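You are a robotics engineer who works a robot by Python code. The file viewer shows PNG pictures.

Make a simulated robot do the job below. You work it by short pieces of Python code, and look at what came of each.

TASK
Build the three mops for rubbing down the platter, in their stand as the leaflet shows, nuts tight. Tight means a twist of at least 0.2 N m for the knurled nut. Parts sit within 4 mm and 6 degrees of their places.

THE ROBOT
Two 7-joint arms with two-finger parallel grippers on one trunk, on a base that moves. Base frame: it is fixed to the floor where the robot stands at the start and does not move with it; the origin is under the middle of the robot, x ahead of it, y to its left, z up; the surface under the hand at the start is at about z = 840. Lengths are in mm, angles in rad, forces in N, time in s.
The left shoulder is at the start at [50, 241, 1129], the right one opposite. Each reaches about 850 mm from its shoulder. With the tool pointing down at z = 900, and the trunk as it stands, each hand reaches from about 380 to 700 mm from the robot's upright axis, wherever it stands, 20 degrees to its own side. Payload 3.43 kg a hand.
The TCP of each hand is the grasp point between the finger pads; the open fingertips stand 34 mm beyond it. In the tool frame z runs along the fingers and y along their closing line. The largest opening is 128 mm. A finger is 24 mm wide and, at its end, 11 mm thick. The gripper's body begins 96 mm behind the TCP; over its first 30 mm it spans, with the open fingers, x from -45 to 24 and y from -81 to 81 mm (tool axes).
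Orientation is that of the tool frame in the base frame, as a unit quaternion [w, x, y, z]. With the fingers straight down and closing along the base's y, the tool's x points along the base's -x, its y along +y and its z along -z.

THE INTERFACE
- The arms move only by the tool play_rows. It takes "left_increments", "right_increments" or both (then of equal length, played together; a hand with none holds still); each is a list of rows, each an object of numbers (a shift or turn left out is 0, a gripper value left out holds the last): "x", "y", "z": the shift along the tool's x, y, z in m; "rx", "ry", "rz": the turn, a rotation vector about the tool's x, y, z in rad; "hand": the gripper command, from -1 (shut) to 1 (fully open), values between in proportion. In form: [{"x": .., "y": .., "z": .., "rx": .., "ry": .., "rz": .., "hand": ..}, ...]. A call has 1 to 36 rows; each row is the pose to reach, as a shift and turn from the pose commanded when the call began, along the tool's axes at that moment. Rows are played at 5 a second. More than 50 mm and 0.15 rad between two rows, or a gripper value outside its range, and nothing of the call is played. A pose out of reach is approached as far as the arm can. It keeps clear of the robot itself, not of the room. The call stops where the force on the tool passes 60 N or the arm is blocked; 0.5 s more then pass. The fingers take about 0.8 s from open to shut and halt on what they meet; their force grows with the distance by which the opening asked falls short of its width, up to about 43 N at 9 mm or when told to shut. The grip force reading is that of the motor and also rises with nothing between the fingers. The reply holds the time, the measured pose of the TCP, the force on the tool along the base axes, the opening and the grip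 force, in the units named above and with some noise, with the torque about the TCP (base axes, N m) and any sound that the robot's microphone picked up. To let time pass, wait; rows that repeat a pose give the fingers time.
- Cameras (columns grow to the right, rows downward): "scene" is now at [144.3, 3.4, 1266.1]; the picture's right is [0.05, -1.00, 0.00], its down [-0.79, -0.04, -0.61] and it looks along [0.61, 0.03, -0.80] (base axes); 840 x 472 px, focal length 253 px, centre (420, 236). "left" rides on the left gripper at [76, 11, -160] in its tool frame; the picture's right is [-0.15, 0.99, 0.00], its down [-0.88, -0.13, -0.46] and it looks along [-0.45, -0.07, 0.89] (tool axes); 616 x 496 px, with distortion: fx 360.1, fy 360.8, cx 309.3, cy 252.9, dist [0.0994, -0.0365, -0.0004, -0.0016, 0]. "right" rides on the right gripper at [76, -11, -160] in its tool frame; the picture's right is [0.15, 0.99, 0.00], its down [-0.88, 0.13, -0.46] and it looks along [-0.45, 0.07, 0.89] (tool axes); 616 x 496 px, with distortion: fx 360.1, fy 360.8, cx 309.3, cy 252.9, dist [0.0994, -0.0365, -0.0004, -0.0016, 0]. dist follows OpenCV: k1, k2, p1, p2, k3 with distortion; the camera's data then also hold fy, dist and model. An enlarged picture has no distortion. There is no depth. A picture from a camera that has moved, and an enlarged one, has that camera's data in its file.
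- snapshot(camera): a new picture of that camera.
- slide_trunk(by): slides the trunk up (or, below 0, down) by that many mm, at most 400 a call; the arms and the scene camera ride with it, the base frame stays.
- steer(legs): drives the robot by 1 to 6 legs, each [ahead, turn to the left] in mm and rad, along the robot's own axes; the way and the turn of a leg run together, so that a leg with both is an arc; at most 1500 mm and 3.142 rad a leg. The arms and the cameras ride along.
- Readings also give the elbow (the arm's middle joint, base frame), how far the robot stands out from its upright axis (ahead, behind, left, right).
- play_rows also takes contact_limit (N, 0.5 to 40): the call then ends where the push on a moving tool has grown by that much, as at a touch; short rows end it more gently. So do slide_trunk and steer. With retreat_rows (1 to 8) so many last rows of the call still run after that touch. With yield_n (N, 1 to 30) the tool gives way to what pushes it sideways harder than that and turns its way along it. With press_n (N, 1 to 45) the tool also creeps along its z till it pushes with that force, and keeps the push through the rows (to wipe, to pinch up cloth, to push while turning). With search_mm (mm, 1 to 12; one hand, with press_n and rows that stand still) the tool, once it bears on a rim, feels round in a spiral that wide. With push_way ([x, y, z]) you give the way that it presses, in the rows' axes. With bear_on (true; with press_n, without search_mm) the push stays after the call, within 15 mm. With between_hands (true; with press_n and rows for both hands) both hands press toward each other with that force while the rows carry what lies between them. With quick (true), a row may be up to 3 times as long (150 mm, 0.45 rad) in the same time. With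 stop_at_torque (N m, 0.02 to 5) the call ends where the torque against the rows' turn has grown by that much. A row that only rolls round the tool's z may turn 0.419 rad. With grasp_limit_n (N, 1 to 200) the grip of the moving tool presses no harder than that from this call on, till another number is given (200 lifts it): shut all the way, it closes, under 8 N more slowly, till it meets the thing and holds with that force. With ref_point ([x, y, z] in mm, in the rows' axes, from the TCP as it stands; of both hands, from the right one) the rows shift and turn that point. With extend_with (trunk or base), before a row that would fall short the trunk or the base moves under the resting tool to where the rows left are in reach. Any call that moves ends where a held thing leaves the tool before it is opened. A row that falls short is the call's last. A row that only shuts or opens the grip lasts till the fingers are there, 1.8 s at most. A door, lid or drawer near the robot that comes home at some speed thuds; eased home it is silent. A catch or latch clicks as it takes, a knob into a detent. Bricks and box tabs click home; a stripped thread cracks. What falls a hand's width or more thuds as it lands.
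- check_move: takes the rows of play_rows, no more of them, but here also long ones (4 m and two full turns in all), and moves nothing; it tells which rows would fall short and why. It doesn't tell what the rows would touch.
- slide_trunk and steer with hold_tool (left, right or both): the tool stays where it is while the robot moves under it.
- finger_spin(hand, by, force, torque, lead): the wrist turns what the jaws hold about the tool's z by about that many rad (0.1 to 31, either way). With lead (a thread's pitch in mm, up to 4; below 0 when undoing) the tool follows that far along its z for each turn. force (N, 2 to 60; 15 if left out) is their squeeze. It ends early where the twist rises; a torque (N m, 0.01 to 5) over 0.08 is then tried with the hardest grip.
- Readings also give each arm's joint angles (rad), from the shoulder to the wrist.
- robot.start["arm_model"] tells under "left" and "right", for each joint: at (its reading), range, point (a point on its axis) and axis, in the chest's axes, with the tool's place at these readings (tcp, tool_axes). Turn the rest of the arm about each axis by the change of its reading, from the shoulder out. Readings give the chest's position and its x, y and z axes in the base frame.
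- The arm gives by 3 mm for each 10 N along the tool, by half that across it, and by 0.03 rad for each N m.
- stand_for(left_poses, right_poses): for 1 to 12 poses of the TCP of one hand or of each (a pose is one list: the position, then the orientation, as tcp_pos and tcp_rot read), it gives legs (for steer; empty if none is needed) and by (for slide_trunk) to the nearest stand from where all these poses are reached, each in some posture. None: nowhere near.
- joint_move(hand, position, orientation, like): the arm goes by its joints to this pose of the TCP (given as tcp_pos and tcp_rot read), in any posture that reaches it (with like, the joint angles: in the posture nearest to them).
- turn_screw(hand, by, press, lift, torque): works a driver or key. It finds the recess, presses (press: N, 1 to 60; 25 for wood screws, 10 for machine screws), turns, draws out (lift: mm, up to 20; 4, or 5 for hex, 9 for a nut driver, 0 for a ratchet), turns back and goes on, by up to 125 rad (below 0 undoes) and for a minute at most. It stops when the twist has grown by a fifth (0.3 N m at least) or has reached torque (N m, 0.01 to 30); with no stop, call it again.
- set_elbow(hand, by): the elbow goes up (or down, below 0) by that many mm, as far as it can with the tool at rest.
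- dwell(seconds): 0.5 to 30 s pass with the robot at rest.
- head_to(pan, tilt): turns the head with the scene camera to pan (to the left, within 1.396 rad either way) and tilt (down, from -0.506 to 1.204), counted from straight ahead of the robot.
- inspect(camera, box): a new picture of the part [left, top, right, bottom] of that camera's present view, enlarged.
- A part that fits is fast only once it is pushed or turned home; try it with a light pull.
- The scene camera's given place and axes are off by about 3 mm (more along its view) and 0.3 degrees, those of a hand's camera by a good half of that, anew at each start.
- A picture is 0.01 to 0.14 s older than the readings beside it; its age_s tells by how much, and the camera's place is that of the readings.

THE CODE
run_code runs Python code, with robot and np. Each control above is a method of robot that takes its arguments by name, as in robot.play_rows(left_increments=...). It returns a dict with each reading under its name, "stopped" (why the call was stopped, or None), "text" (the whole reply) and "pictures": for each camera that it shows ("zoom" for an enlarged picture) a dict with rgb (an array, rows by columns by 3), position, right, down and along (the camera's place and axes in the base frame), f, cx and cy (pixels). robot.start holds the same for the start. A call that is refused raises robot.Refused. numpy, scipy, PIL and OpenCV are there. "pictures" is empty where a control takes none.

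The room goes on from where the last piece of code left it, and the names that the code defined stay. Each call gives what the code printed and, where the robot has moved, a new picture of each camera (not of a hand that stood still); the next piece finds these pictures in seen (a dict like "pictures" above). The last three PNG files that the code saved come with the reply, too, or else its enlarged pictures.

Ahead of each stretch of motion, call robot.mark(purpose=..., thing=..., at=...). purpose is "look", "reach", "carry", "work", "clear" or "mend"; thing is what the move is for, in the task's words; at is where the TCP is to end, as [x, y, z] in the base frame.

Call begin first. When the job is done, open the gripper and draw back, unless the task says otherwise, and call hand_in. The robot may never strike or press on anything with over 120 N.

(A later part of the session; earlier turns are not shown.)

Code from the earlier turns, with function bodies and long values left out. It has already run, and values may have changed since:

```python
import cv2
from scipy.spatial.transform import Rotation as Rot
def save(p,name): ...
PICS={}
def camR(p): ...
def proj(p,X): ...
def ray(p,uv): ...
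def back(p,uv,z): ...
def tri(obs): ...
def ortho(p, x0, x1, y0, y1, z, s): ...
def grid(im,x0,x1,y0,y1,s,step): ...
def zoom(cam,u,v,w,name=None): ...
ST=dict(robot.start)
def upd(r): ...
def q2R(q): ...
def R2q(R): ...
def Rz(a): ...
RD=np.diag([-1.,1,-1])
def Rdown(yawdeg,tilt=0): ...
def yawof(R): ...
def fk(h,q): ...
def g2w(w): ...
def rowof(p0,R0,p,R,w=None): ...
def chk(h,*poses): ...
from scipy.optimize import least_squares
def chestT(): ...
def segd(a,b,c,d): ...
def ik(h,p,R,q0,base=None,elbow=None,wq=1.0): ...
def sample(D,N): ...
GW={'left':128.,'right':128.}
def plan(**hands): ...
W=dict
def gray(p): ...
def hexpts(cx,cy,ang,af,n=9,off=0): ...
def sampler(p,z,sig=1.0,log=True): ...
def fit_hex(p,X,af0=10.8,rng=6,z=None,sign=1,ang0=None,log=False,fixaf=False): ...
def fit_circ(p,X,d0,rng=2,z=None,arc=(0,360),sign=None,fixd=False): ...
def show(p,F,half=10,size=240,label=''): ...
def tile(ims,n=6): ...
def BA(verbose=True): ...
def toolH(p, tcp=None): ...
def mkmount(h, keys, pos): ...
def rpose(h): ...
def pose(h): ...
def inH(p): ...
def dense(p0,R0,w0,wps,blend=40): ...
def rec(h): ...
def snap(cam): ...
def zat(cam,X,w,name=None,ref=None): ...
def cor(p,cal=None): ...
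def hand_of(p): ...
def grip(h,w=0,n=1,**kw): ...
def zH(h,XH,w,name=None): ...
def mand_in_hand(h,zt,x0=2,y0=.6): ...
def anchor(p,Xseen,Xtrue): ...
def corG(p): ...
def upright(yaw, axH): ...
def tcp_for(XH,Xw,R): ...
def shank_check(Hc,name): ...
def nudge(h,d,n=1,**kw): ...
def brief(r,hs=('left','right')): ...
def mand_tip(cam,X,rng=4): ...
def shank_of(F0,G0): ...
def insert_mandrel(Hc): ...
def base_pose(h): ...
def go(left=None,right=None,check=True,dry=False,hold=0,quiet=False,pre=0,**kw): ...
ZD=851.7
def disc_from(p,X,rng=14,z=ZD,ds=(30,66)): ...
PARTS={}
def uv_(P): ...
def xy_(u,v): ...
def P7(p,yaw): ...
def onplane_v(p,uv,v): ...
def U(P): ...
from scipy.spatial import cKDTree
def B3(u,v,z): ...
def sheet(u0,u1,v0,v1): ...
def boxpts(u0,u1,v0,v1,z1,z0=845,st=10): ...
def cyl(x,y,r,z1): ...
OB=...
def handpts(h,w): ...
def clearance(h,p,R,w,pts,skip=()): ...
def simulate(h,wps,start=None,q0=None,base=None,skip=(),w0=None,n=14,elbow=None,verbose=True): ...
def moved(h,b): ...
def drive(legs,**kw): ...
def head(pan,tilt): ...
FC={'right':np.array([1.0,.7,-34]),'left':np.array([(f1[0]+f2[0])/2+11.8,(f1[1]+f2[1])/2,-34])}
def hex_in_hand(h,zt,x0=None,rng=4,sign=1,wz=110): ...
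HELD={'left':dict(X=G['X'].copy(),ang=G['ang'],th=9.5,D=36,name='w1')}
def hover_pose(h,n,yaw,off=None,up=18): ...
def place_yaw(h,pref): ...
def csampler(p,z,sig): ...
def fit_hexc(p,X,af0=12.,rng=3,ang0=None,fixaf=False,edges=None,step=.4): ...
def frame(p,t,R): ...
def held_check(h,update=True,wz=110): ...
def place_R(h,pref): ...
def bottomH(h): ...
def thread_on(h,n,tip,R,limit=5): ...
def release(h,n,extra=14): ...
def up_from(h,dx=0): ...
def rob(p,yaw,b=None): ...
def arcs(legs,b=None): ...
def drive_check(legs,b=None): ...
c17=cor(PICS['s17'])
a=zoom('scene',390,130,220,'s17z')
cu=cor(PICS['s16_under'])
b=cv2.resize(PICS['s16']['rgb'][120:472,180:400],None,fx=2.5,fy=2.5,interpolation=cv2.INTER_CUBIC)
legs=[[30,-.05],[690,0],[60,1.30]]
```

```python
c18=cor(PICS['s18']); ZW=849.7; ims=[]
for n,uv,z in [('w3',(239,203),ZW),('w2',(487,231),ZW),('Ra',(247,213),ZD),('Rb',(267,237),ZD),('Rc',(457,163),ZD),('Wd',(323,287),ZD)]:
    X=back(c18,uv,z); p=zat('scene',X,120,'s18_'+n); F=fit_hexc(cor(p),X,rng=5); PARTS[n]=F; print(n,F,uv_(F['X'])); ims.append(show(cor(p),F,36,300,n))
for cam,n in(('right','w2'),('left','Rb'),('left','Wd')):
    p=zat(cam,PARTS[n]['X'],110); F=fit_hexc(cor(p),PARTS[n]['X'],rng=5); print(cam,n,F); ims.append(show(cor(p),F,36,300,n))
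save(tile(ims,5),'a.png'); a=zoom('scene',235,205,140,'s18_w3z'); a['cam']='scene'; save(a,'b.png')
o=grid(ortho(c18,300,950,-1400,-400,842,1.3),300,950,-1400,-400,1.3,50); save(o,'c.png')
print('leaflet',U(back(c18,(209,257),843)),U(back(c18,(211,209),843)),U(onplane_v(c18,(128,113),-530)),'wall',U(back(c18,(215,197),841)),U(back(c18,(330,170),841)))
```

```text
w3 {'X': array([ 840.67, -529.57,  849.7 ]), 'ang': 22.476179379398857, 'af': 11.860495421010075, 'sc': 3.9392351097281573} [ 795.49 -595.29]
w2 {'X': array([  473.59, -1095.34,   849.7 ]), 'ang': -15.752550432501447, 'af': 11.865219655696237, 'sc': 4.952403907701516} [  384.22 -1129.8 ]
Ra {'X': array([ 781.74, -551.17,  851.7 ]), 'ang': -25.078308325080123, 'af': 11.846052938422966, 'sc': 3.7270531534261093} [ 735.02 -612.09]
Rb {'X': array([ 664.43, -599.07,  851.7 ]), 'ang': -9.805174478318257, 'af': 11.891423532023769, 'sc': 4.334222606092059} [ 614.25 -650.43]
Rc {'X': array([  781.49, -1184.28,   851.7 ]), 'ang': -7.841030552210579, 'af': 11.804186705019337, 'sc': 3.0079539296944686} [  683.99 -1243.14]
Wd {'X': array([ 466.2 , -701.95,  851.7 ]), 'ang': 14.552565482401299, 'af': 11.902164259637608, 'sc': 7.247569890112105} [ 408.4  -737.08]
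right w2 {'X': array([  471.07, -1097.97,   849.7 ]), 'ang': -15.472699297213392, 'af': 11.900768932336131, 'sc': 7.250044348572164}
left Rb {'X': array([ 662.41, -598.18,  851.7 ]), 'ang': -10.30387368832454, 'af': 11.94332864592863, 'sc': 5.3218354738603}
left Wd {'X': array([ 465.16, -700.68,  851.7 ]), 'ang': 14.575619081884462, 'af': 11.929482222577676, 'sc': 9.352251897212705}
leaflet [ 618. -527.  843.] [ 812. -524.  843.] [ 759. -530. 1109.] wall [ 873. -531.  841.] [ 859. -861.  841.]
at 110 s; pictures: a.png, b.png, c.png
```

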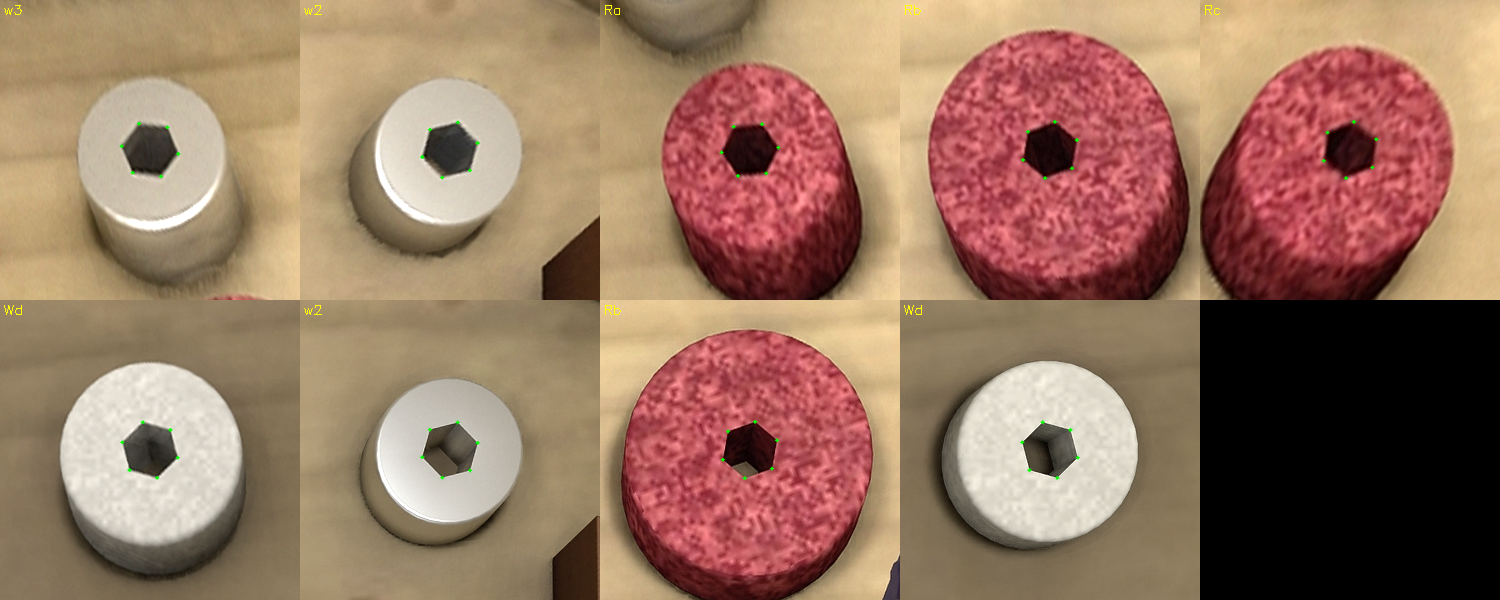

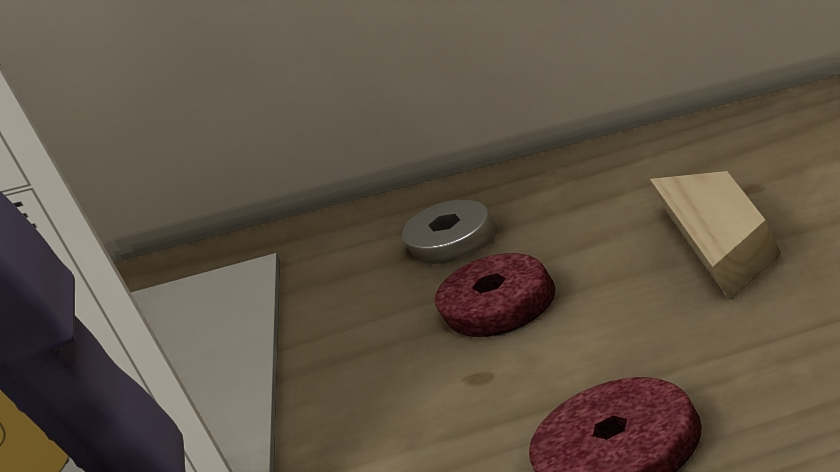

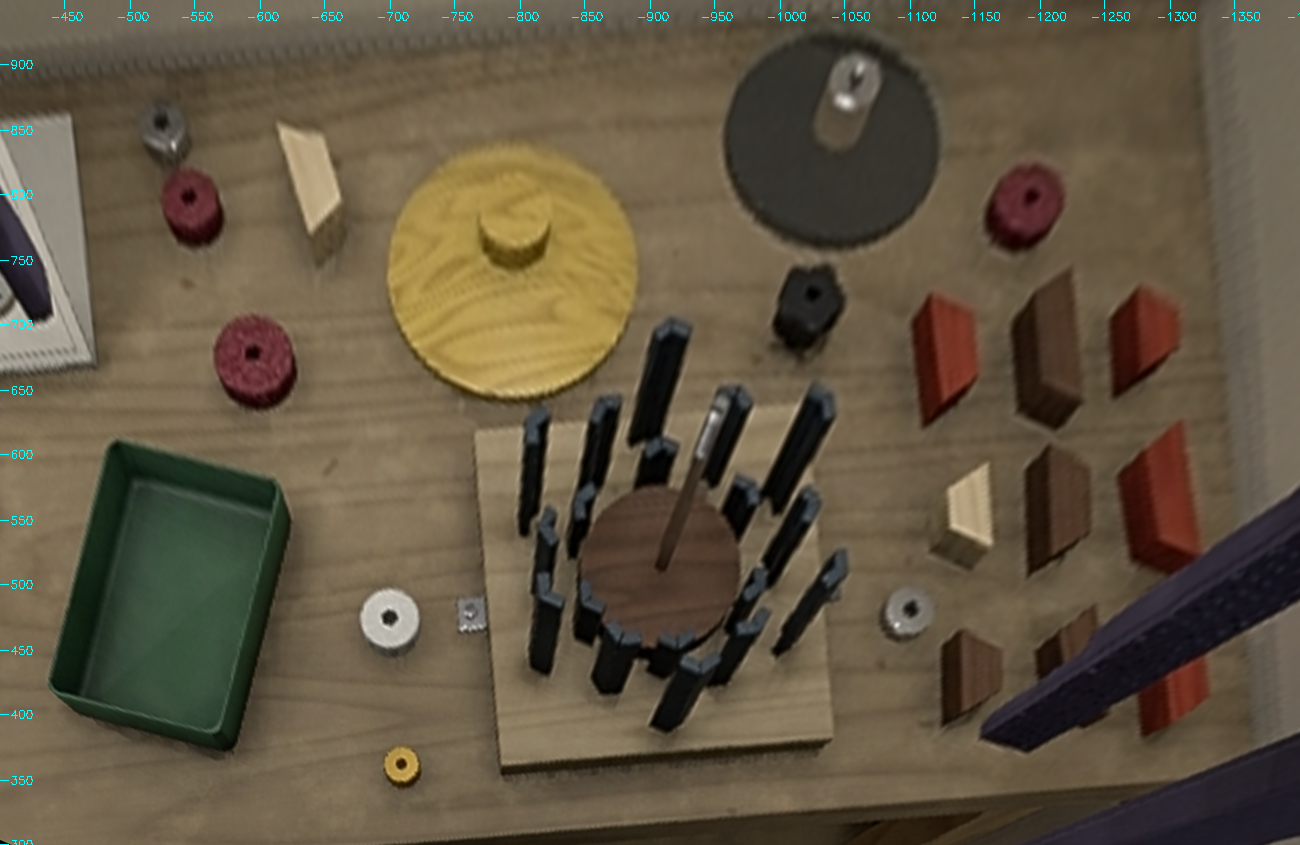

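```python
ZTAB=839.7
INFO=dict(w2=(36,10),w3=(36,10),Wa=(60,12),Ga=(60,12),Rb=(60,12),Wc=(52,12),Gb=(52,12),Rc=(52,12),Wd=(44,12),Gc=(44,12),Ra=(44,12),Wb=(36,12),Gd=(36,12),Rd=(36,12))
def grasp_tcp(h,X,R,gap=1.3,w=0):
    Rh=R@RD; low=min((Rh@np.array([sx*12,sy*(w/2+8),0]))[2] for sx in(-1,1) for sy in(-1,1))
    tipz=ZTAB+gap-low
    # the pads' middle line passes through the part's centre at the height of the overlap
    zc=(tipz+X[2])/2; k=(zc-tipz)/Rh[2,2]
    return np.array([X[0],X[1],zc])-Rh@(FC[h]+[0,0,k])
def see_part(h,name,rng=6):
    X=PARTS[name]['X']; p=zat(h,X,120); c=cor(p); F=fit_hexc(c,X,rng=rng,ang0=PARTS[name]['ang'])
    print('see',name,F['X'],'d',(F['X']-X)[:2],'ang %.1f af %.2f sc %.1f'%(F['ang'],F['af'],F['sc']))
    ok=F['sc']>3 and abs(F['af']-12)<.35
    if ok: PARTS[name]=F
    return ok,F,show(c,F,34,320,name)
def pick_down(h,name,R,via=20,close=True,gap=1.3):
    D,th=INFO[name]; ok,F,im=see_part(h,name); ims=[im]
    if not ok: save(tile(ims),'a.png'); print('NOT SURE'); return False
    tp=grasp_tcp(h,F['X'],R,gap,GW[h])
    r=go(**{h:[W(p=tp+[0,0,via],R=R,v=16,b=12),W(p=tp,v=9)]})
    if r is None or r['stopped']: return False
    ok,F,im=see_part(h,name,4); ims.append(im); t,Rt=pose(h); Rh=Rt@RD; XH=Rh.T@(F['X']-t); print('in hand',XH,'overlap %.1f'%(XH[2]+34))
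    save(tile(ims),'a.png')
    if not(ok and abs(XH[1]-FC[h][1])<4 and abs(XH[0]-FC[h][0])<4.5 and XH[2]+34>th-5.8 and close): print('NOT CLOSED'); return False
    return close_on(h,name,ims)
def close_on(h,name,ims=[]):
    D,th=INFO[name]; F=PARTS[name]; t,Rt=pose(h); Rh=Rt@RD; XH=Rh.T@(F['X']-t)
    r=grip(h,0,grasp_limit_n=22); print('width',ST[h+'_gripper_width'],'gf',ST[h+'_grip_force'],'F',ST[h+'_ft_force'])
    yw=yawof(Rt); a=F['ang']+60*np.round((yw-F['ang'])/60)
    HELD[h]=dict(name=name,D=D,th=th,X=np.array([XH[0],FC[h][1],XH[2]]),R=Rh.T@Rz(np.radians(a)))
    F,Bm,i2=held_check(h); save(tile(ims+i2),'a.png'); return abs(ST[h+'_gripper_width']-D)<3.6
OB['leafR']=sheet(620,764,-527,-106); OB['jig']=boxpts(320,510,-1035,-820,925); TREE={k:cKDTree(v) for k,v in OB.items()}
Rw2=Rdown(-85.4); X=PARTS['w2']['X']; g=grasp_tcp('right',X,Rw2)
wps=[W(p=g+[-25,0,110],R=Rw2,w=52,b=60),W(p=g+[0,0,50],v=25)]
q,st=simulate('right',wps); simulate('right',[W(p=g)],start=st,q0=q,w0=52,n=4)
robot.mark(purpose='reach',thing='second washer',at=g.round().tolist())
r=go(right=wps,hold=1)
ok,F,im=see_part('right','w2'); save(im,'a.png')
```

```text
right ikerr 0.0 margin 0.30 q [ 1.76  0.62 -1.8   1.31 -1.39  1.5  -1.25] elb [  189. -1193.  1179.] {}
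right ikerr 0.0 margin 0.51 q [ 1.68  0.61 -1.83  1.31 -1.43  1.41 -1.25] elb [  193. -1193.  1157.] {}
right [  472.5 -1094.    922.9] yaw -85.22 z [0.0007, 0.0052] w 52.4 gf 0.0 F [-0.2, 0.2, 0.0] T [0.0, 0.04, -0.03] q [1.749, 0.621, -1.784, 1.314, -1.4, 1.503, -1.246] elb [189.4, -1192.1, 1179.1]
t 112.7 base [-4.4, -718.0, -0.268] chest z 1134.0 stopped None []
  err [-0.31  0.4  -2.1 ] [ 5.2 -0.7  3.2]
see w2 [  472.02 -1097.58   849.7 ] d [-1.57 -2.24] ang -16.0 af 11.84 sc 10.1
at 113 s; pictures: scene, right, a.png
```

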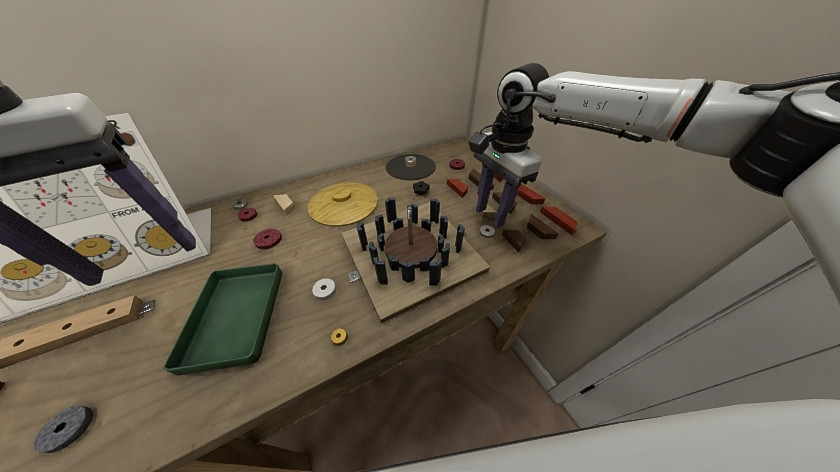

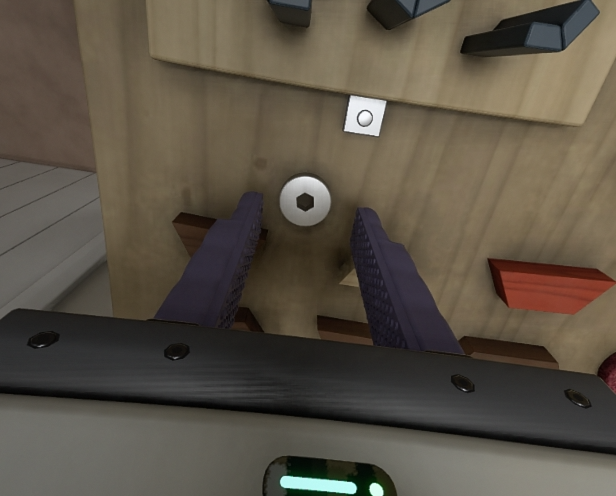

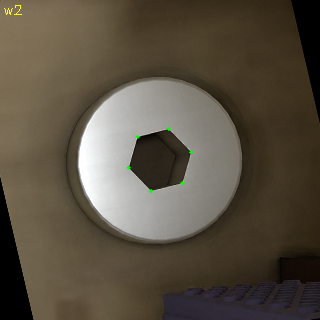

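```python
c=cor(zat('right',PARTS['w2']['X'],120)); print(fit_hex(c,PARTS['w2']['X'],12,rng=1), fit_circ(c,PARTS['w2']['X'],35.5,arc=(200,340),sign=-1))
ok=pick_down('right','w2',Rw2); print(ok)
s=zat('scene',PARTS['w2']['X'],70); save(s,'b.png')
```

```text
{'X': array([  472.03, -1097.59,   849.7 ]), 'ang': np.float64(-15.799137883924658), 'af': np.float64(11.83020563503031), 'sc': np.float64(8.846275683177844)} {'X': array([  472.01, -1097.38,   849.7 ]), 'd': np.float64(35.290283249653484), 'sc': np.float64(5.565830656300933)}
see w2 [  472.01 -1097.59   849.7 ] d [-0.01 -0.01] ang -15.8 af 11.82 sc 9.9
right [  470.8 -1096.7   875.8] yaw -85.33 z [-0.0035, -0.0055] w 52.4 gf 0.0 F [-0.2, -0.8, -1.0] T [-0.01, 0.02, 0.02] q [1.669, 0.623, -1.808, 1.314, -1.45, 1.424, -1.243] elb [190.6, -1196.3, 1154.8]
t 114.2 base [-4.4, -718.0, -0.268] chest z 1134.0 stopped None []
  err [-0.44 -0.05  0.8 ] [-5.5  3.5  1.2]
see w2 [  471.52 -1096.92   849.7 ] d [-0.5   0.67] ang -15.9 af 11.86 sc 10.0
in hand [  0.14   0.8  -26.1 ] overlap 7.9
width 34.2 gf 19.8 F [0.2, -0.6, -0.5]
held w2 moved [ 0.06 -0.03] ang -0.1 af 11.88 sc 10.0 bottom-top [ 0.49 -0.04] sc 2.9
True
at 116 s; pictures: scene, right, a.png, b.png
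```

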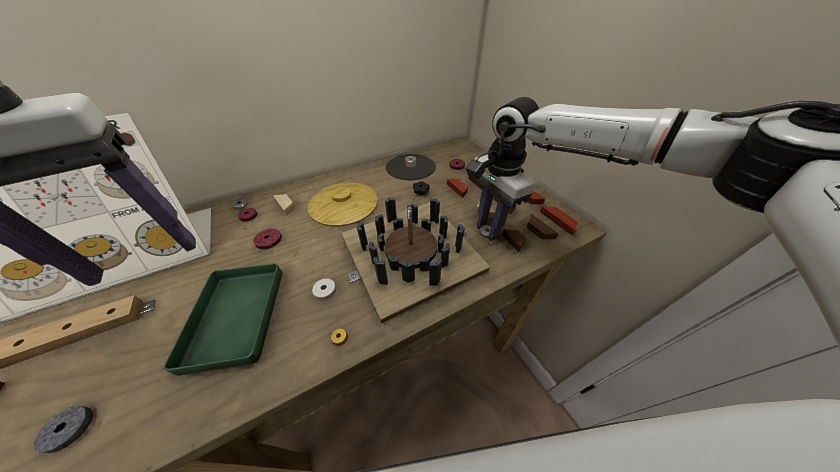

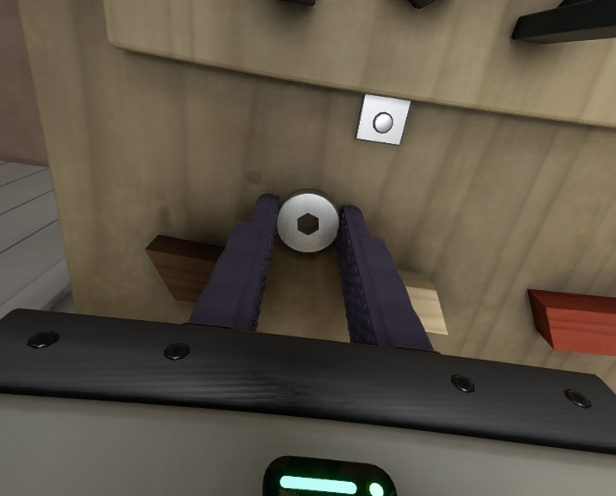

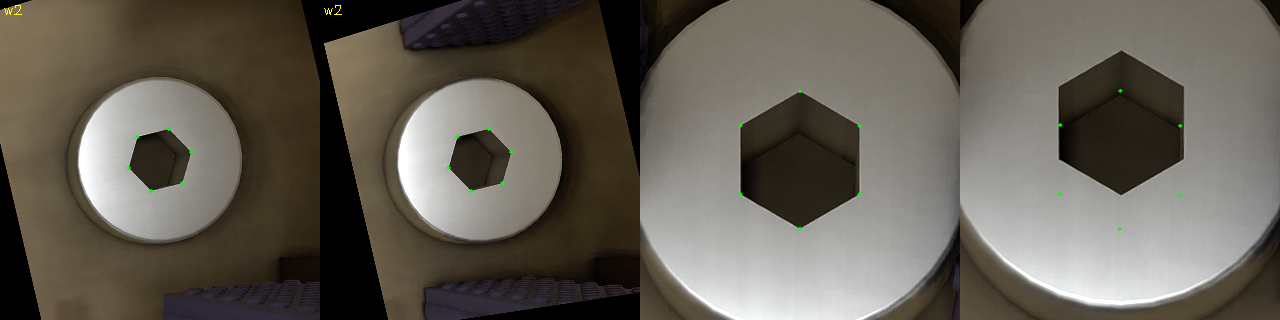

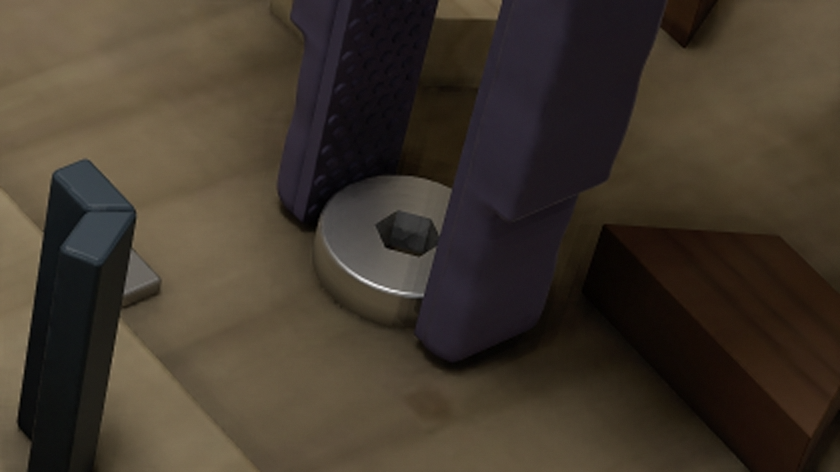

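```python
cz=cor(PICS['s18_w3z']); print('bench back edge',[U(back(cz,q,ZTAB)) for q in [(125,262),(400,193),(835,80)]],'base plate',U(back(cz,(277,255),842)))
def RB(yaw,pitch=0,roll=0):
    # pitch>0: wrist leans to the camera's side; roll>0: wrist leans to the hand's right
    return Rz(np.radians(yaw))@Rot.from_rotvec([0,-np.radians(pitch),0]).as_matrix()@Rot.from_rotvec([np.radians(roll),0,0]).as_matrix()@RD
X3=PARTS['w3']['X']; res=[]
b=(-4.4,-718,-1.3,1134)
for yaw in(-25,-10,5,20):
  for pitch in(6,10,14):
    for roll in(0,3,6):
        R=RB(yaw,pitch,roll); g=grasp_tcp('left',X3,R,1.0,36)
        q,e,pts,m=ik('left',g,R,np.array([1.9,1.2,-2.2,.9,-1.3,1.3,-2.0]),base=b)
        cl=clearance('left',g,R,52,pts); cl2=clearance('left',g+[-3,-8,25],R,52,pts+[-3,-8,25])
        res.append((round(min(cl['leafR'][0],cl2['leafR'][0],cl['wall'][0]+5)),yaw,pitch,roll,round(cl['leafR'][0]),cl['leafR'][1],round(cl2['leafR'][0]),round(cl['wall'][0]),round(e,1),round(m,2),q.round(2).tolist()))
for x in sorted(res,reverse=True)[:22]: print(x)
```

```text
bench back edge [array([ 849., -461.,  840.]), array([ 847., -573.,  840.]), array([ 848., -776.,  840.])] base plate [ 818. -524.  842.]
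(18, 5, 6, 6, 25, 'hand', 18, 16, np.float64(0.0), np.float64(0.06), [1.6, 1.87, -1.69, 0.67, -1.62, 1.42, -2.94])
(16, 20, 14, 3, 16, 'hand', 18, 12, np.float64(0.0), np.float64(0.49), [1.55, 2.01, -1.68, 0.96, -1.68, 1.3, -2.51])
(16, 5, 10, 6, 16, 'hand', 16, 25, np.float64(0.0), np.float64(0.17), [1.56, 1.96, -1.68, 0.86, -1.65, 1.35, -2.83])
(15, 20, 14, 6, 25, 'hand', 27, 10, np.float64(0.0), np.float64(0.52), [1.55, 1.98, -1.68, 0.95, -1.72, 1.34, -2.48])
(15, -10, 10, 3, 17, 'hand', 17, 10, np.float64(27.3), np.float64(0.03), [1.48, 2.08, -1.67, 1.05, -1.57, 1.25, -2.97])
(14, -10, 10, 6, 28, 'hand', 14, 13, np.float64(18.4), np.float64(0.03), [1.44, 2.05, -1.67, 1.03, -1.57, 1.24, -2.97])
(13, 5, 6, 0, 14, 'hand', 13, 17, np.float64(6.6), np.float64(0.03), [1.64, 1.93, -1.69, 0.7, -1.57, 1.4, -2.97])
(12, 5, 6, 3, 26, 'hand', 12, 17, np.float64(1.3), np.float64(0.03), [1.6, 1.88, -1.69, 0.66, -1.57, 1.41, -2.97])
(9, 20, 10, 3, 16, 'hand', 18, 4, np.float64(0.0), np.float64(0.39), [1.58, 1.94, -1.68, 0.8, -1.63, 1.37, -2.61])
(9, 5, 14, 6, 9, 'hand', 15, 34, np.float64(0.0), np.float64(0.26), [1.54, 2.04, -1.68, 1.01, -1.68, 1.28, -2.74])
(9, -25, 14, 6, 9, 'hand', 18, 7, np.float64(54.2), np.float64(0.03), [1.28, 2.18, -1.69, 1.32, -1.57, 1.0, -2.97])
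(8, 20, 14, 0, 8, 'hand', 11, 15, np.float64(0.0), np.float64(0.46), [1.56, 2.04, -1.68, 0.97, -1.64, 1.27, -2.54])
(8, -10, 14, 3, 18, 'hand', 8, 20, np.float64(19.0), np.float64(0.03), [1.49, 2.12, -1.68, 1.11, -1.57, 1.18, -2.97])
(8, -10, 6, 6, 27, 'hand', 24, 3, np.float64(28.0), np.float64(0.03), [1.43, 2.01, -1.66, 0.98, -1.57, 1.3, -2.97])
(7, 20, 10, 0, 7, 'hand', 11, 6, np.float64(0.0), np.float64(0.36), [1.58, 1.97, -1.69, 0.81, -1.59, 1.34, -2.64])
(7, 5, 14, 3, 7, 'hand', 7, 35, np.float64(0.0), np.float64(0.21), [1.56, 2.06, -1.68, 0.99, -1.63, 1.26, -2.79])
(7, 5, 10, 3, 16, 'hand', 7, 26, np.float64(0.0), np.float64(0.12), [1.57, 1.98, -1.68, 0.84, -1.6, 1.34, -2.88])
(6, 20, 10, 6, 25, 'hand', 27, 1, np.float64(0.0), np.float64(0.42), [1.58, 1.91, -1.68, 0.79, -1.68, 1.4, -2.59])
(6, 5, 14, 0, 10, 'hand', 6, 36, np.float64(0.0), np.float64(0.15), [1.58, 2.07, -1.68, 0.97, -1.58, 1.25, -2.85])
(6, -10, 6, 3, 17, 'hand', 27, 1, np.float64(36.3), np.float64(0.03), [1.48, 2.03, -1.67, 1.0, -1.57, 1.31, -2.97])
(5, 5, 10, 0, 16, 'hand', 5, 27, np.float64(0.0), np.float64(0.07), [1.59, 1.99, -1.68, 0.81, -1.55, 1.33, -2.93])
(4, -10, 14, 6, 18, 'hand', 4, 22, np.float64(9.4), np.float64(0.03), [1.44, 2.1, -1.68, 1.09, -1.57, 1.17, -2.97])
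at 116 s; pictures: none, as the robot has not moved
```

```python
def handpts(h,w):
    P=[]
    for x in np.linspace(-24,45,10):
        for y in np.linspace(-81,81,21):
            for z in (96,110,125,140,155): P.append((x,y,z,0))
    for s in(-1,1):
        for z in np.linspace(-34,96,14):
            th=11 if z<-5 else 20
            for x in(-12,12):
                for y in (w/2,w/2+th): P.append((x,s*y,z,0))
    for z in np.linspace(165,236,5): P.append((0,0,z,44))
    P.append((0,0,236,52)); P.append((-86,11 if h=='left' else -11,178,34))
    return np.array(P,float)
legs=[[65,-.47]]; b=drive_check(legs); res=[]
for yaw in(-15,-5,5,15):
  for pitch in(3,6,9,12):
    for roll in(0,3,5):
        R=RB(yaw,pitch,roll); g=grasp_tcp('left',X3,R,1.0,36)
        q,e,pts,m=ik('left',g,R,np.array([1.8,1.2,-2.0,.9,-1.3,1.3,-2.0]),base=b)
        cl=clearance('left',g,R,52,pts); cl2=clearance('left',g+[-2,-8,25],R,52,pts+[-2,-8,25])
        res.append((round(min(cl['leafR'][0],cl2['leafR'][0],cl['wall'][0]+5)),yaw,pitch,roll,round(cl['leafR'][0]),cl['leafR'][1],round(cl2['leafR'][0]),round(cl['wall'][0]+5),float(round(e,1)),float(round(m,2)),q.round(2).tolist()))
for x in sorted(res,reverse=True)[:16]: print(x)
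```

```text
end 52 -749 -0.738 uv [  -8. -751.] edge gap 40 leg gap 195
(17, 15, 12, 5, 17, 'hand', 21, 19, 0.0, 0.49, [1.87, 1.32, -2.08, 1.09, -1.62, 1.32, -2.35])
(15, 5, 6, 5, 22, 'hand', 15, 22, 0.0, 0.35, [1.82, 1.25, -2.07, 0.92, -1.48, 1.36, -2.65])
(15, 5, 3, 5, 30, 'hand', 20, 15, 0.0, 0.27, [1.78, 1.19, -2.06, 0.79, -1.41, 1.4, -2.73])
(15, 5, 3, 3, 25, 'fore', 18, 15, 0.0, 0.25, [1.78, 1.21, -2.05, 0.79, -1.39, 1.39, -2.75])
(14, -15, 12, 3, 16, 'hand', 14, 14, 0.0, 0.06, [1.86, 1.42, -2.01, 1.14, -1.56, 1.25, -2.94])
(13, 5, 9, 5, 14, 'hand', 13, 28, 0.0, 0.42, [1.85, 1.31, -2.07, 1.03, -1.55, 1.33, -2.58])
(13, 5, 3, 0, 13, 'fore', 19, 16, 0.0, 0.22, [1.77, 1.23, -2.03, 0.79, -1.35, 1.38, -2.79])
(13, -5, 6, 5, 31, 'fore', 18, 13, 0.0, 0.18, [1.83, 1.28, -2.06, 0.95, -1.49, 1.35, -2.82])
(12, 15, 9, 5, 17, 'hand', 21, 12, 0.0, 0.49, [1.85, 1.27, -2.08, 0.99, -1.54, 1.35, -2.42])
(12, 5, 6, 0, 14, 'fore', 12, 22, 0.0, 0.29, [1.81, 1.29, -2.03, 0.92, -1.42, 1.33, -2.71])
(12, -5, 9, 3, 24, 'fore', 12, 19, 0.0, 0.21, [1.85, 1.35, -2.04, 1.04, -1.52, 1.3, -2.79])
(12, -5, 6, 3, 22, 'fore', 20, 12, 0.0, 0.15, [1.82, 1.29, -2.04, 0.94, -1.46, 1.34, -2.85])
(12, -15, 12, 5, 24, 'hand', 12, 16, 0.0, 0.1, [1.86, 1.42, -2.02, 1.16, -1.6, 1.26, -2.9])
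(11, 15, 12, 3, 11, 'hand', 15, 20, 0.0, 0.5, [1.86, 1.34, -2.06, 1.1, -1.6, 1.3, -2.36])
(11, 15, 9, 3, 11, 'hand', 15, 14, 0.0, 0.5, [1.84, 1.3, -2.07, 1.01, -1.53, 1.33, -2.43])
(11, 5, 6, 3, 23, 'hand', 11, 22, 0.0, 0.32, [1.82, 1.27, -2.05, 0.92, -1.46, 1.35, -2.68])
at 116 s; pictures: none, as the robot has not moved
```

```python
p0,R0=pose('right'); tp,tR=rob([320,-220,1060],-55)
robot.mark(purpose='carry',thing='second washer to the stand',at=tp.round().tolist())
wps=[W(p=p0+[0,0,130],v=35,b=60),W(p=tp,R=tR)]; simulate('right',wps)
r=go(right=wps)
R3=RB(4.6,3.5,4.5); g=grasp_tcp('left',X3,R3,1.0,36)
robot.mark(purpose='reach',thing='third washer',at=g.round().tolist())
r=drive(legs)
def dB(du,dv,dz): return np.append(xy_(du,dv),dz)
wps=[W(p=g+dB(-95,-85,110),R=R3,w=54,b=60),W(p=g+dB(-8,-26,38),v=22)]
q,st=simulate('left',wps,n=20); simulate('left',[W(p=g+dB(-1,-4,16),b=8),W(p=g)],start=st,q0=q,w0=54,n=8)
```

```text
right ikerr 0.0 margin 0.25 q [ 2.12  0.99 -1.58  2.19 -1.06  1.76 -0.93] elb [   69. -1249.  1231.] {}
right [  245.9 -1015.1  1058.2] yaw -70.72 z [-0.0046, 0.0003] w 34.2 gf 19.7 F [0.0, 0.0, -0.3] T [-0.02, 0.04, 0.02] q [2.119, 0.993, -1.58, 2.194, -1.056, 1.756, -0.923] elb [71.6, -1247.4, 1229.4]
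t 118.6 base [-4.4, -718.0, -0.268] chest z 1132.2 stopped None []
  err [-0.02 -0.22 -1.8 ] [ 0.3  4.6 -6.4]
left [ 542.3 -789.9 1068.9] yaw -17.08 z [0.0029, -0.0044] w 83.8 gf 0.0 F [-0.7, 0.2, 0.9] T [-0.04, 0.01, -0.02] q [2.229, 1.077, -1.805, 1.904, -1.168, 1.796, -1.868] elb [524.4, -499.7, 1229.9]
right [  140.5 -1125.7  1057.2] yaw -97.67 z [-0.0039, -0.0006] w 34.2 gf 19.5 F [0.1, -0.4, 0.1] T [-0.03, 0.01, 0.0] q [2.117, 0.991, -1.58, 2.194, -1.058, 1.756, -0.923] elb [-122.0, -1255.5, 1232.3]
t 120.6 base [52.6, -755.1, -0.733] chest z 1132.1 stopped None []
stands out [441.0, 280.0, 571.0, 548.0]
left ikerr 0.0 margin 0.18 q [ 1.87  1.19 -2.02  0.87 -1.47  1.5  -2.66] elb [ 534. -484. 1163.] {'wall': (20, 'hand', [831.0, -560.0, 915.0]), 'leafR': (30, 'hand', [831.0, -560.0, 915.0])}
left ikerr 0.0 margin 0.26 q [ 1.77  1.2  -2.03  0.8  -1.43  1.4  -2.74] elb [ 534. -483. 1149.] {'leafR': (21, 'hand', [836.0, -541.0, 896.0]), 'wall': (12, 'hand', [837.0, -534.0, 877.0])}
at 121 s; pictures: scene, right, left
```

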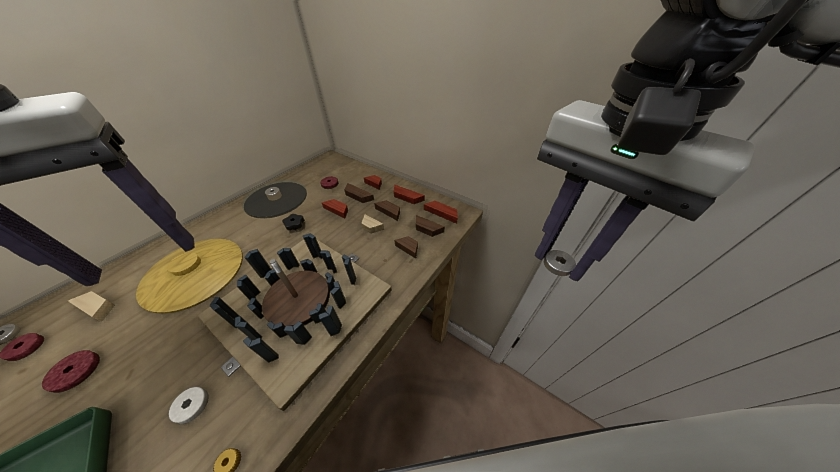

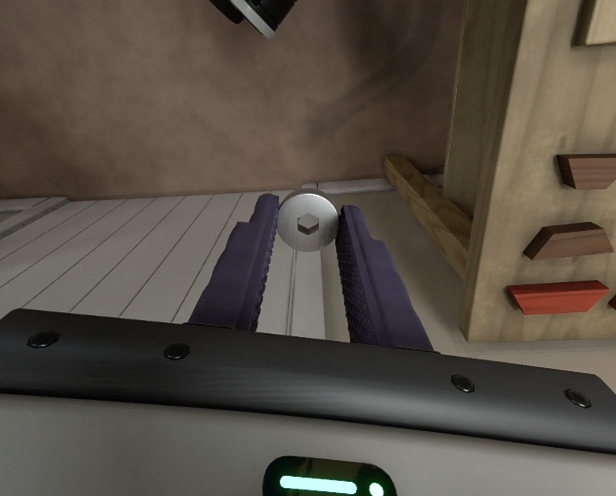

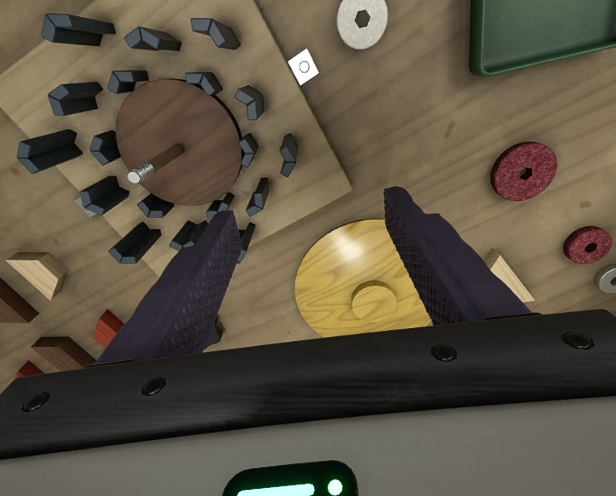

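```python
head(.55,.85)
r=go(left=wps,hold=1)
ok,F,im=see_part('left','w3'); save(im,'a.png')
s=zat('scene',[830,-530,1000],220); save(s,'b.png')
```

```text
left [ 829.7 -560.   915.7] yaw 4.68 z [0.0565, 0.0817] w 53.7 gf 0.1 F [0.4, 0.2, -0.1] T [0.02, -0.01, 0.01] q [1.871, 1.192, -2.012, 0.878, -1.482, 1.497, -2.665] elb [533.4, -482.7, 1162.5]
t 125.5 base [52.8, -755.2, -0.733] chest z 1130.8 stopped None []
  err [-1.49  0.18  0.63] [-1.2 -1.8 -3.6]
see w3 [ 838.03 -530.38  849.7 ] d [-2.64 -0.81] ang 22.8 af 11.97 sc 7.7
at 125 s; pictures: scene, left, a.png, b.png
```

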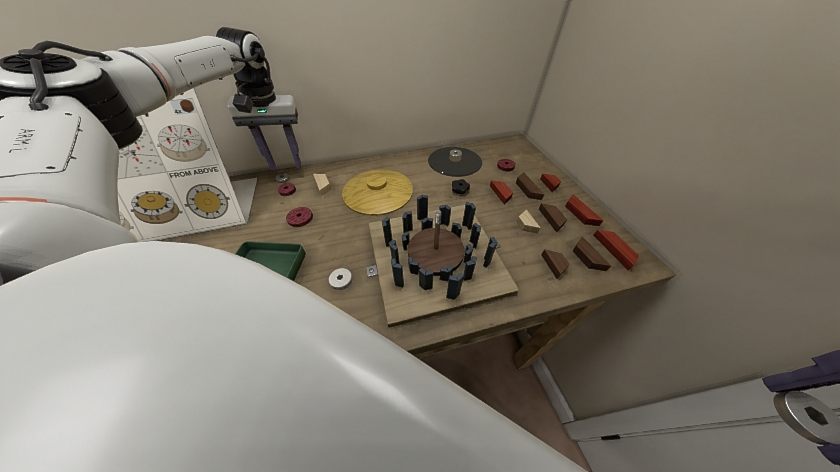

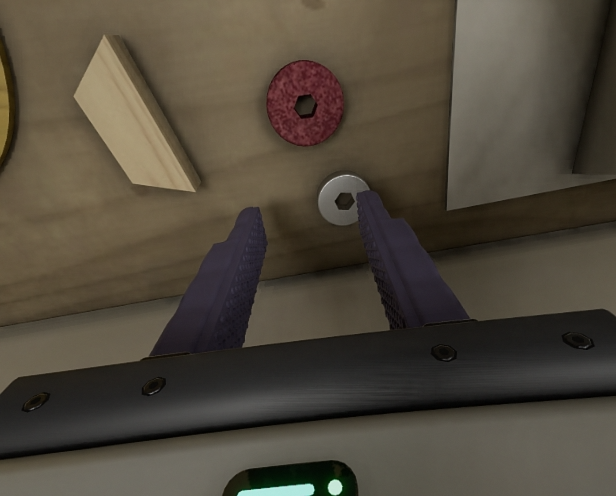

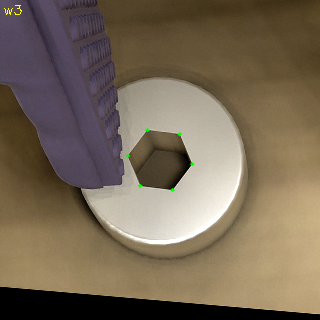

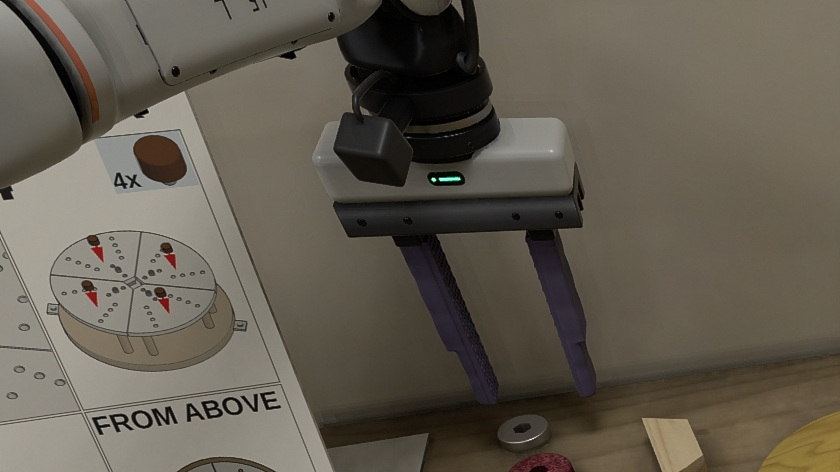

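```python
ok=pick_down('left','w3',R3,via=17,gap=.3); print(ok)
s=zat('scene',PARTS['w3']['X'],70); save(s,'b.png')
```

```text
see w3 [ 838.03 -530.39  849.7 ] d [ 0.   -0.01] ang 22.6 af 11.98 sc 7.6
left [ 835.3 -534.2  878. ] yaw 5.14 z [0.0558, 0.0846] w 53.7 gf 0.0 F [0.4, 0.2, 0.9] T [-0.04, 0.01, 0.01] q [1.766, 1.204, -2.009, 0.813, -1.442, 1.408, -2.726] elb [533.7, -481.0, 1145.8]
t 126.8 base [52.8, -755.2, -0.733] chest z 1130.7 stopped None []
  err [0.86 0.24 0.92] [ 1.2 -1.8  4.4]
see w3 [ 838.13 -529.42  849.7 ] d [0.1  0.96] ang 22.8 af 12.00 sc 8.5
in hand [  1.44   2.24 -28.72] overlap 5.3
width 35.0 gf 19.5 F [0.0, -0.7, -0.3]
held w3 moved [0.03 0.22] ang 0.1 af 12.01 sc 8.1 bottom-top [ 0.5  -0.06] sc 3.1
True
at 128 s; pictures: scene, left, a.png, b.png
```

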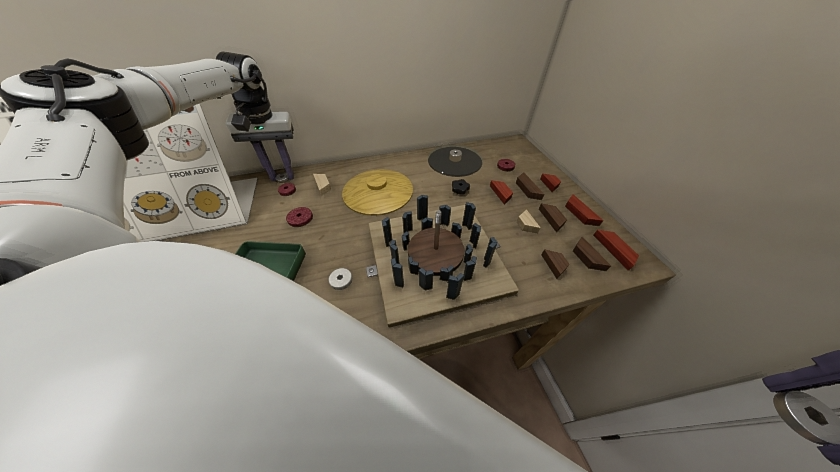

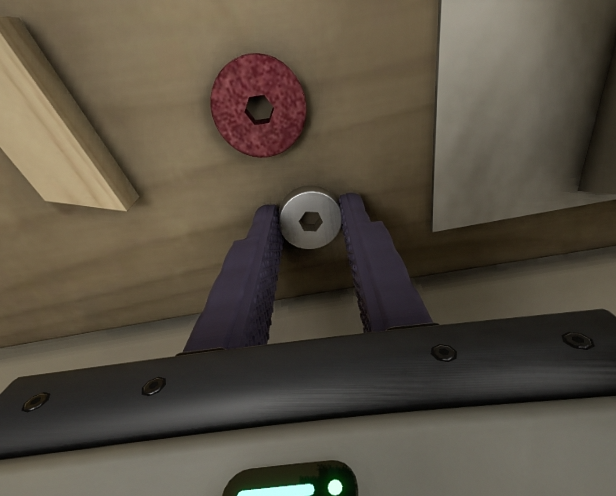

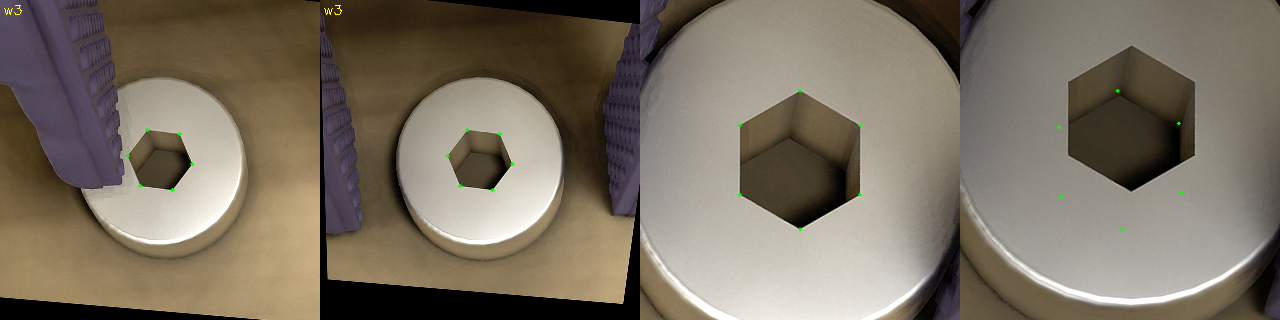

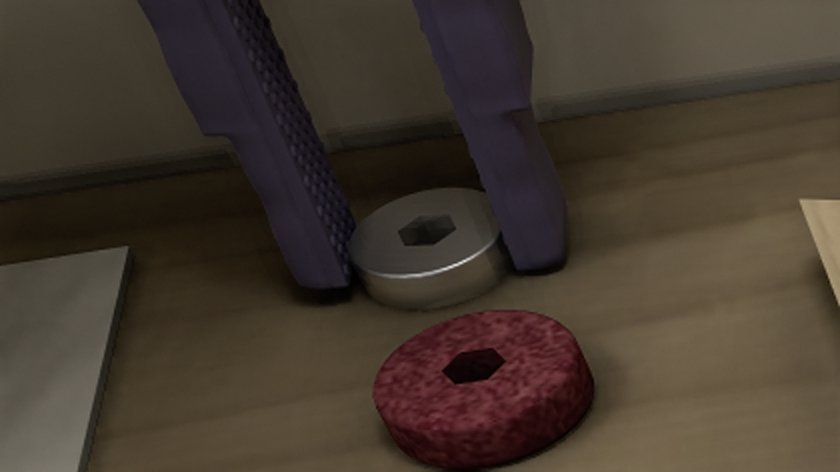

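```python
g,Rg=pose('left'); tp,tR=rob([390,300,1070],20)
wps=[W(p=g+dB(-1,-4,16),b=8,v=10),W(p=g+dB(-8,-26,38),v=22,b=15),W(p=g+dB(-95,-85,110),b=60),W(p=tp,R=tR)]; simulate('left',wps,n=20)
robot.mark(purpose='carry',thing='third washer to the stand',at=[390,150,1020])
r=go(left=wps)
def plan_drive(goal,kind,a0=0,a1=0,lane=None):
    # arc (a0 mm) to the lane's heading, straight, arc (a1 mm) to the goal's heading; kind: +1 ahead, -1 backwards
    x,y,a=ST['robot x, y, heading']; dx,dy=goal[0]-x,goal[1]-y
    h0=np.arctan2(kind*dy,kind*dx); h0=a+(h0-a+np.pi)%(2*np.pi)-np.pi
    def L(v): return [[a0,v[0]-a],[v[1],0],[a1,goal[2]-v[0]]]
    s=least_squares(lambda v:np.array(arcs(L(v))[-1][:2])-goal[:2],[h0,kind*np.hypot(dx,dy)])
    return [[round(float(d),1),round(float(t),3)] for d,t in L(s.x)]
HOME1=(0,-50,-.42)
legs=plan_drive(HOME1,-1,-70,0); print(legs); b=drive_check(legs)
held_check('left'); held_check('right');
```

```text
left ikerr 0.0 margin 0.17 q [ 2.21  1.07 -1.77  1.89 -1.17  1.81 -1.95] elb [ 527. -504. 1227.] {'leafR': (19, 'hand', [833.0, -544.0, 899.0]), 'wall': (14, 'hand', [835.0, -534.0, 878.0])}
left [ 542.5 -793.3 1071.4] yaw -22.12 z [-0.0021, 0.0007] w 35.0 gf 19.6 F [-0.6, 0.2, -0.1] T [-0.01, 0.02, -0.01] q [2.213, 1.065, -1.785, 1.887, -1.164, 1.808, -1.955] elb [525.7, -503.8, 1227.9]
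t 131.9 base [52.8, -755.2, -0.733] chest z 1133.5 stopped None []
  err [-0.87 -0.1   1.4 ] [ 0.7  2.1 -2.1]
[[-70.0, -0.801], [-643.9, 0.0], [0.0, 1.114]]
end 0 -50 -0.42 uv [ -4. -50.] edge gap 34 leg gap 111
held w3 moved [-0.02  0.  ] ang -0.3 af 12.03 sc 5.0 bottom-top [ 0.   -0.01] sc 5.5
held w2 moved [-0.02  0.02] ang 0.5 af 11.90 sc 6.0 bottom-top [ 0.04 -0.06] sc 6.8
at 132 s; pictures: scene, left, 558_zoom.png, 560_zoom.png
```

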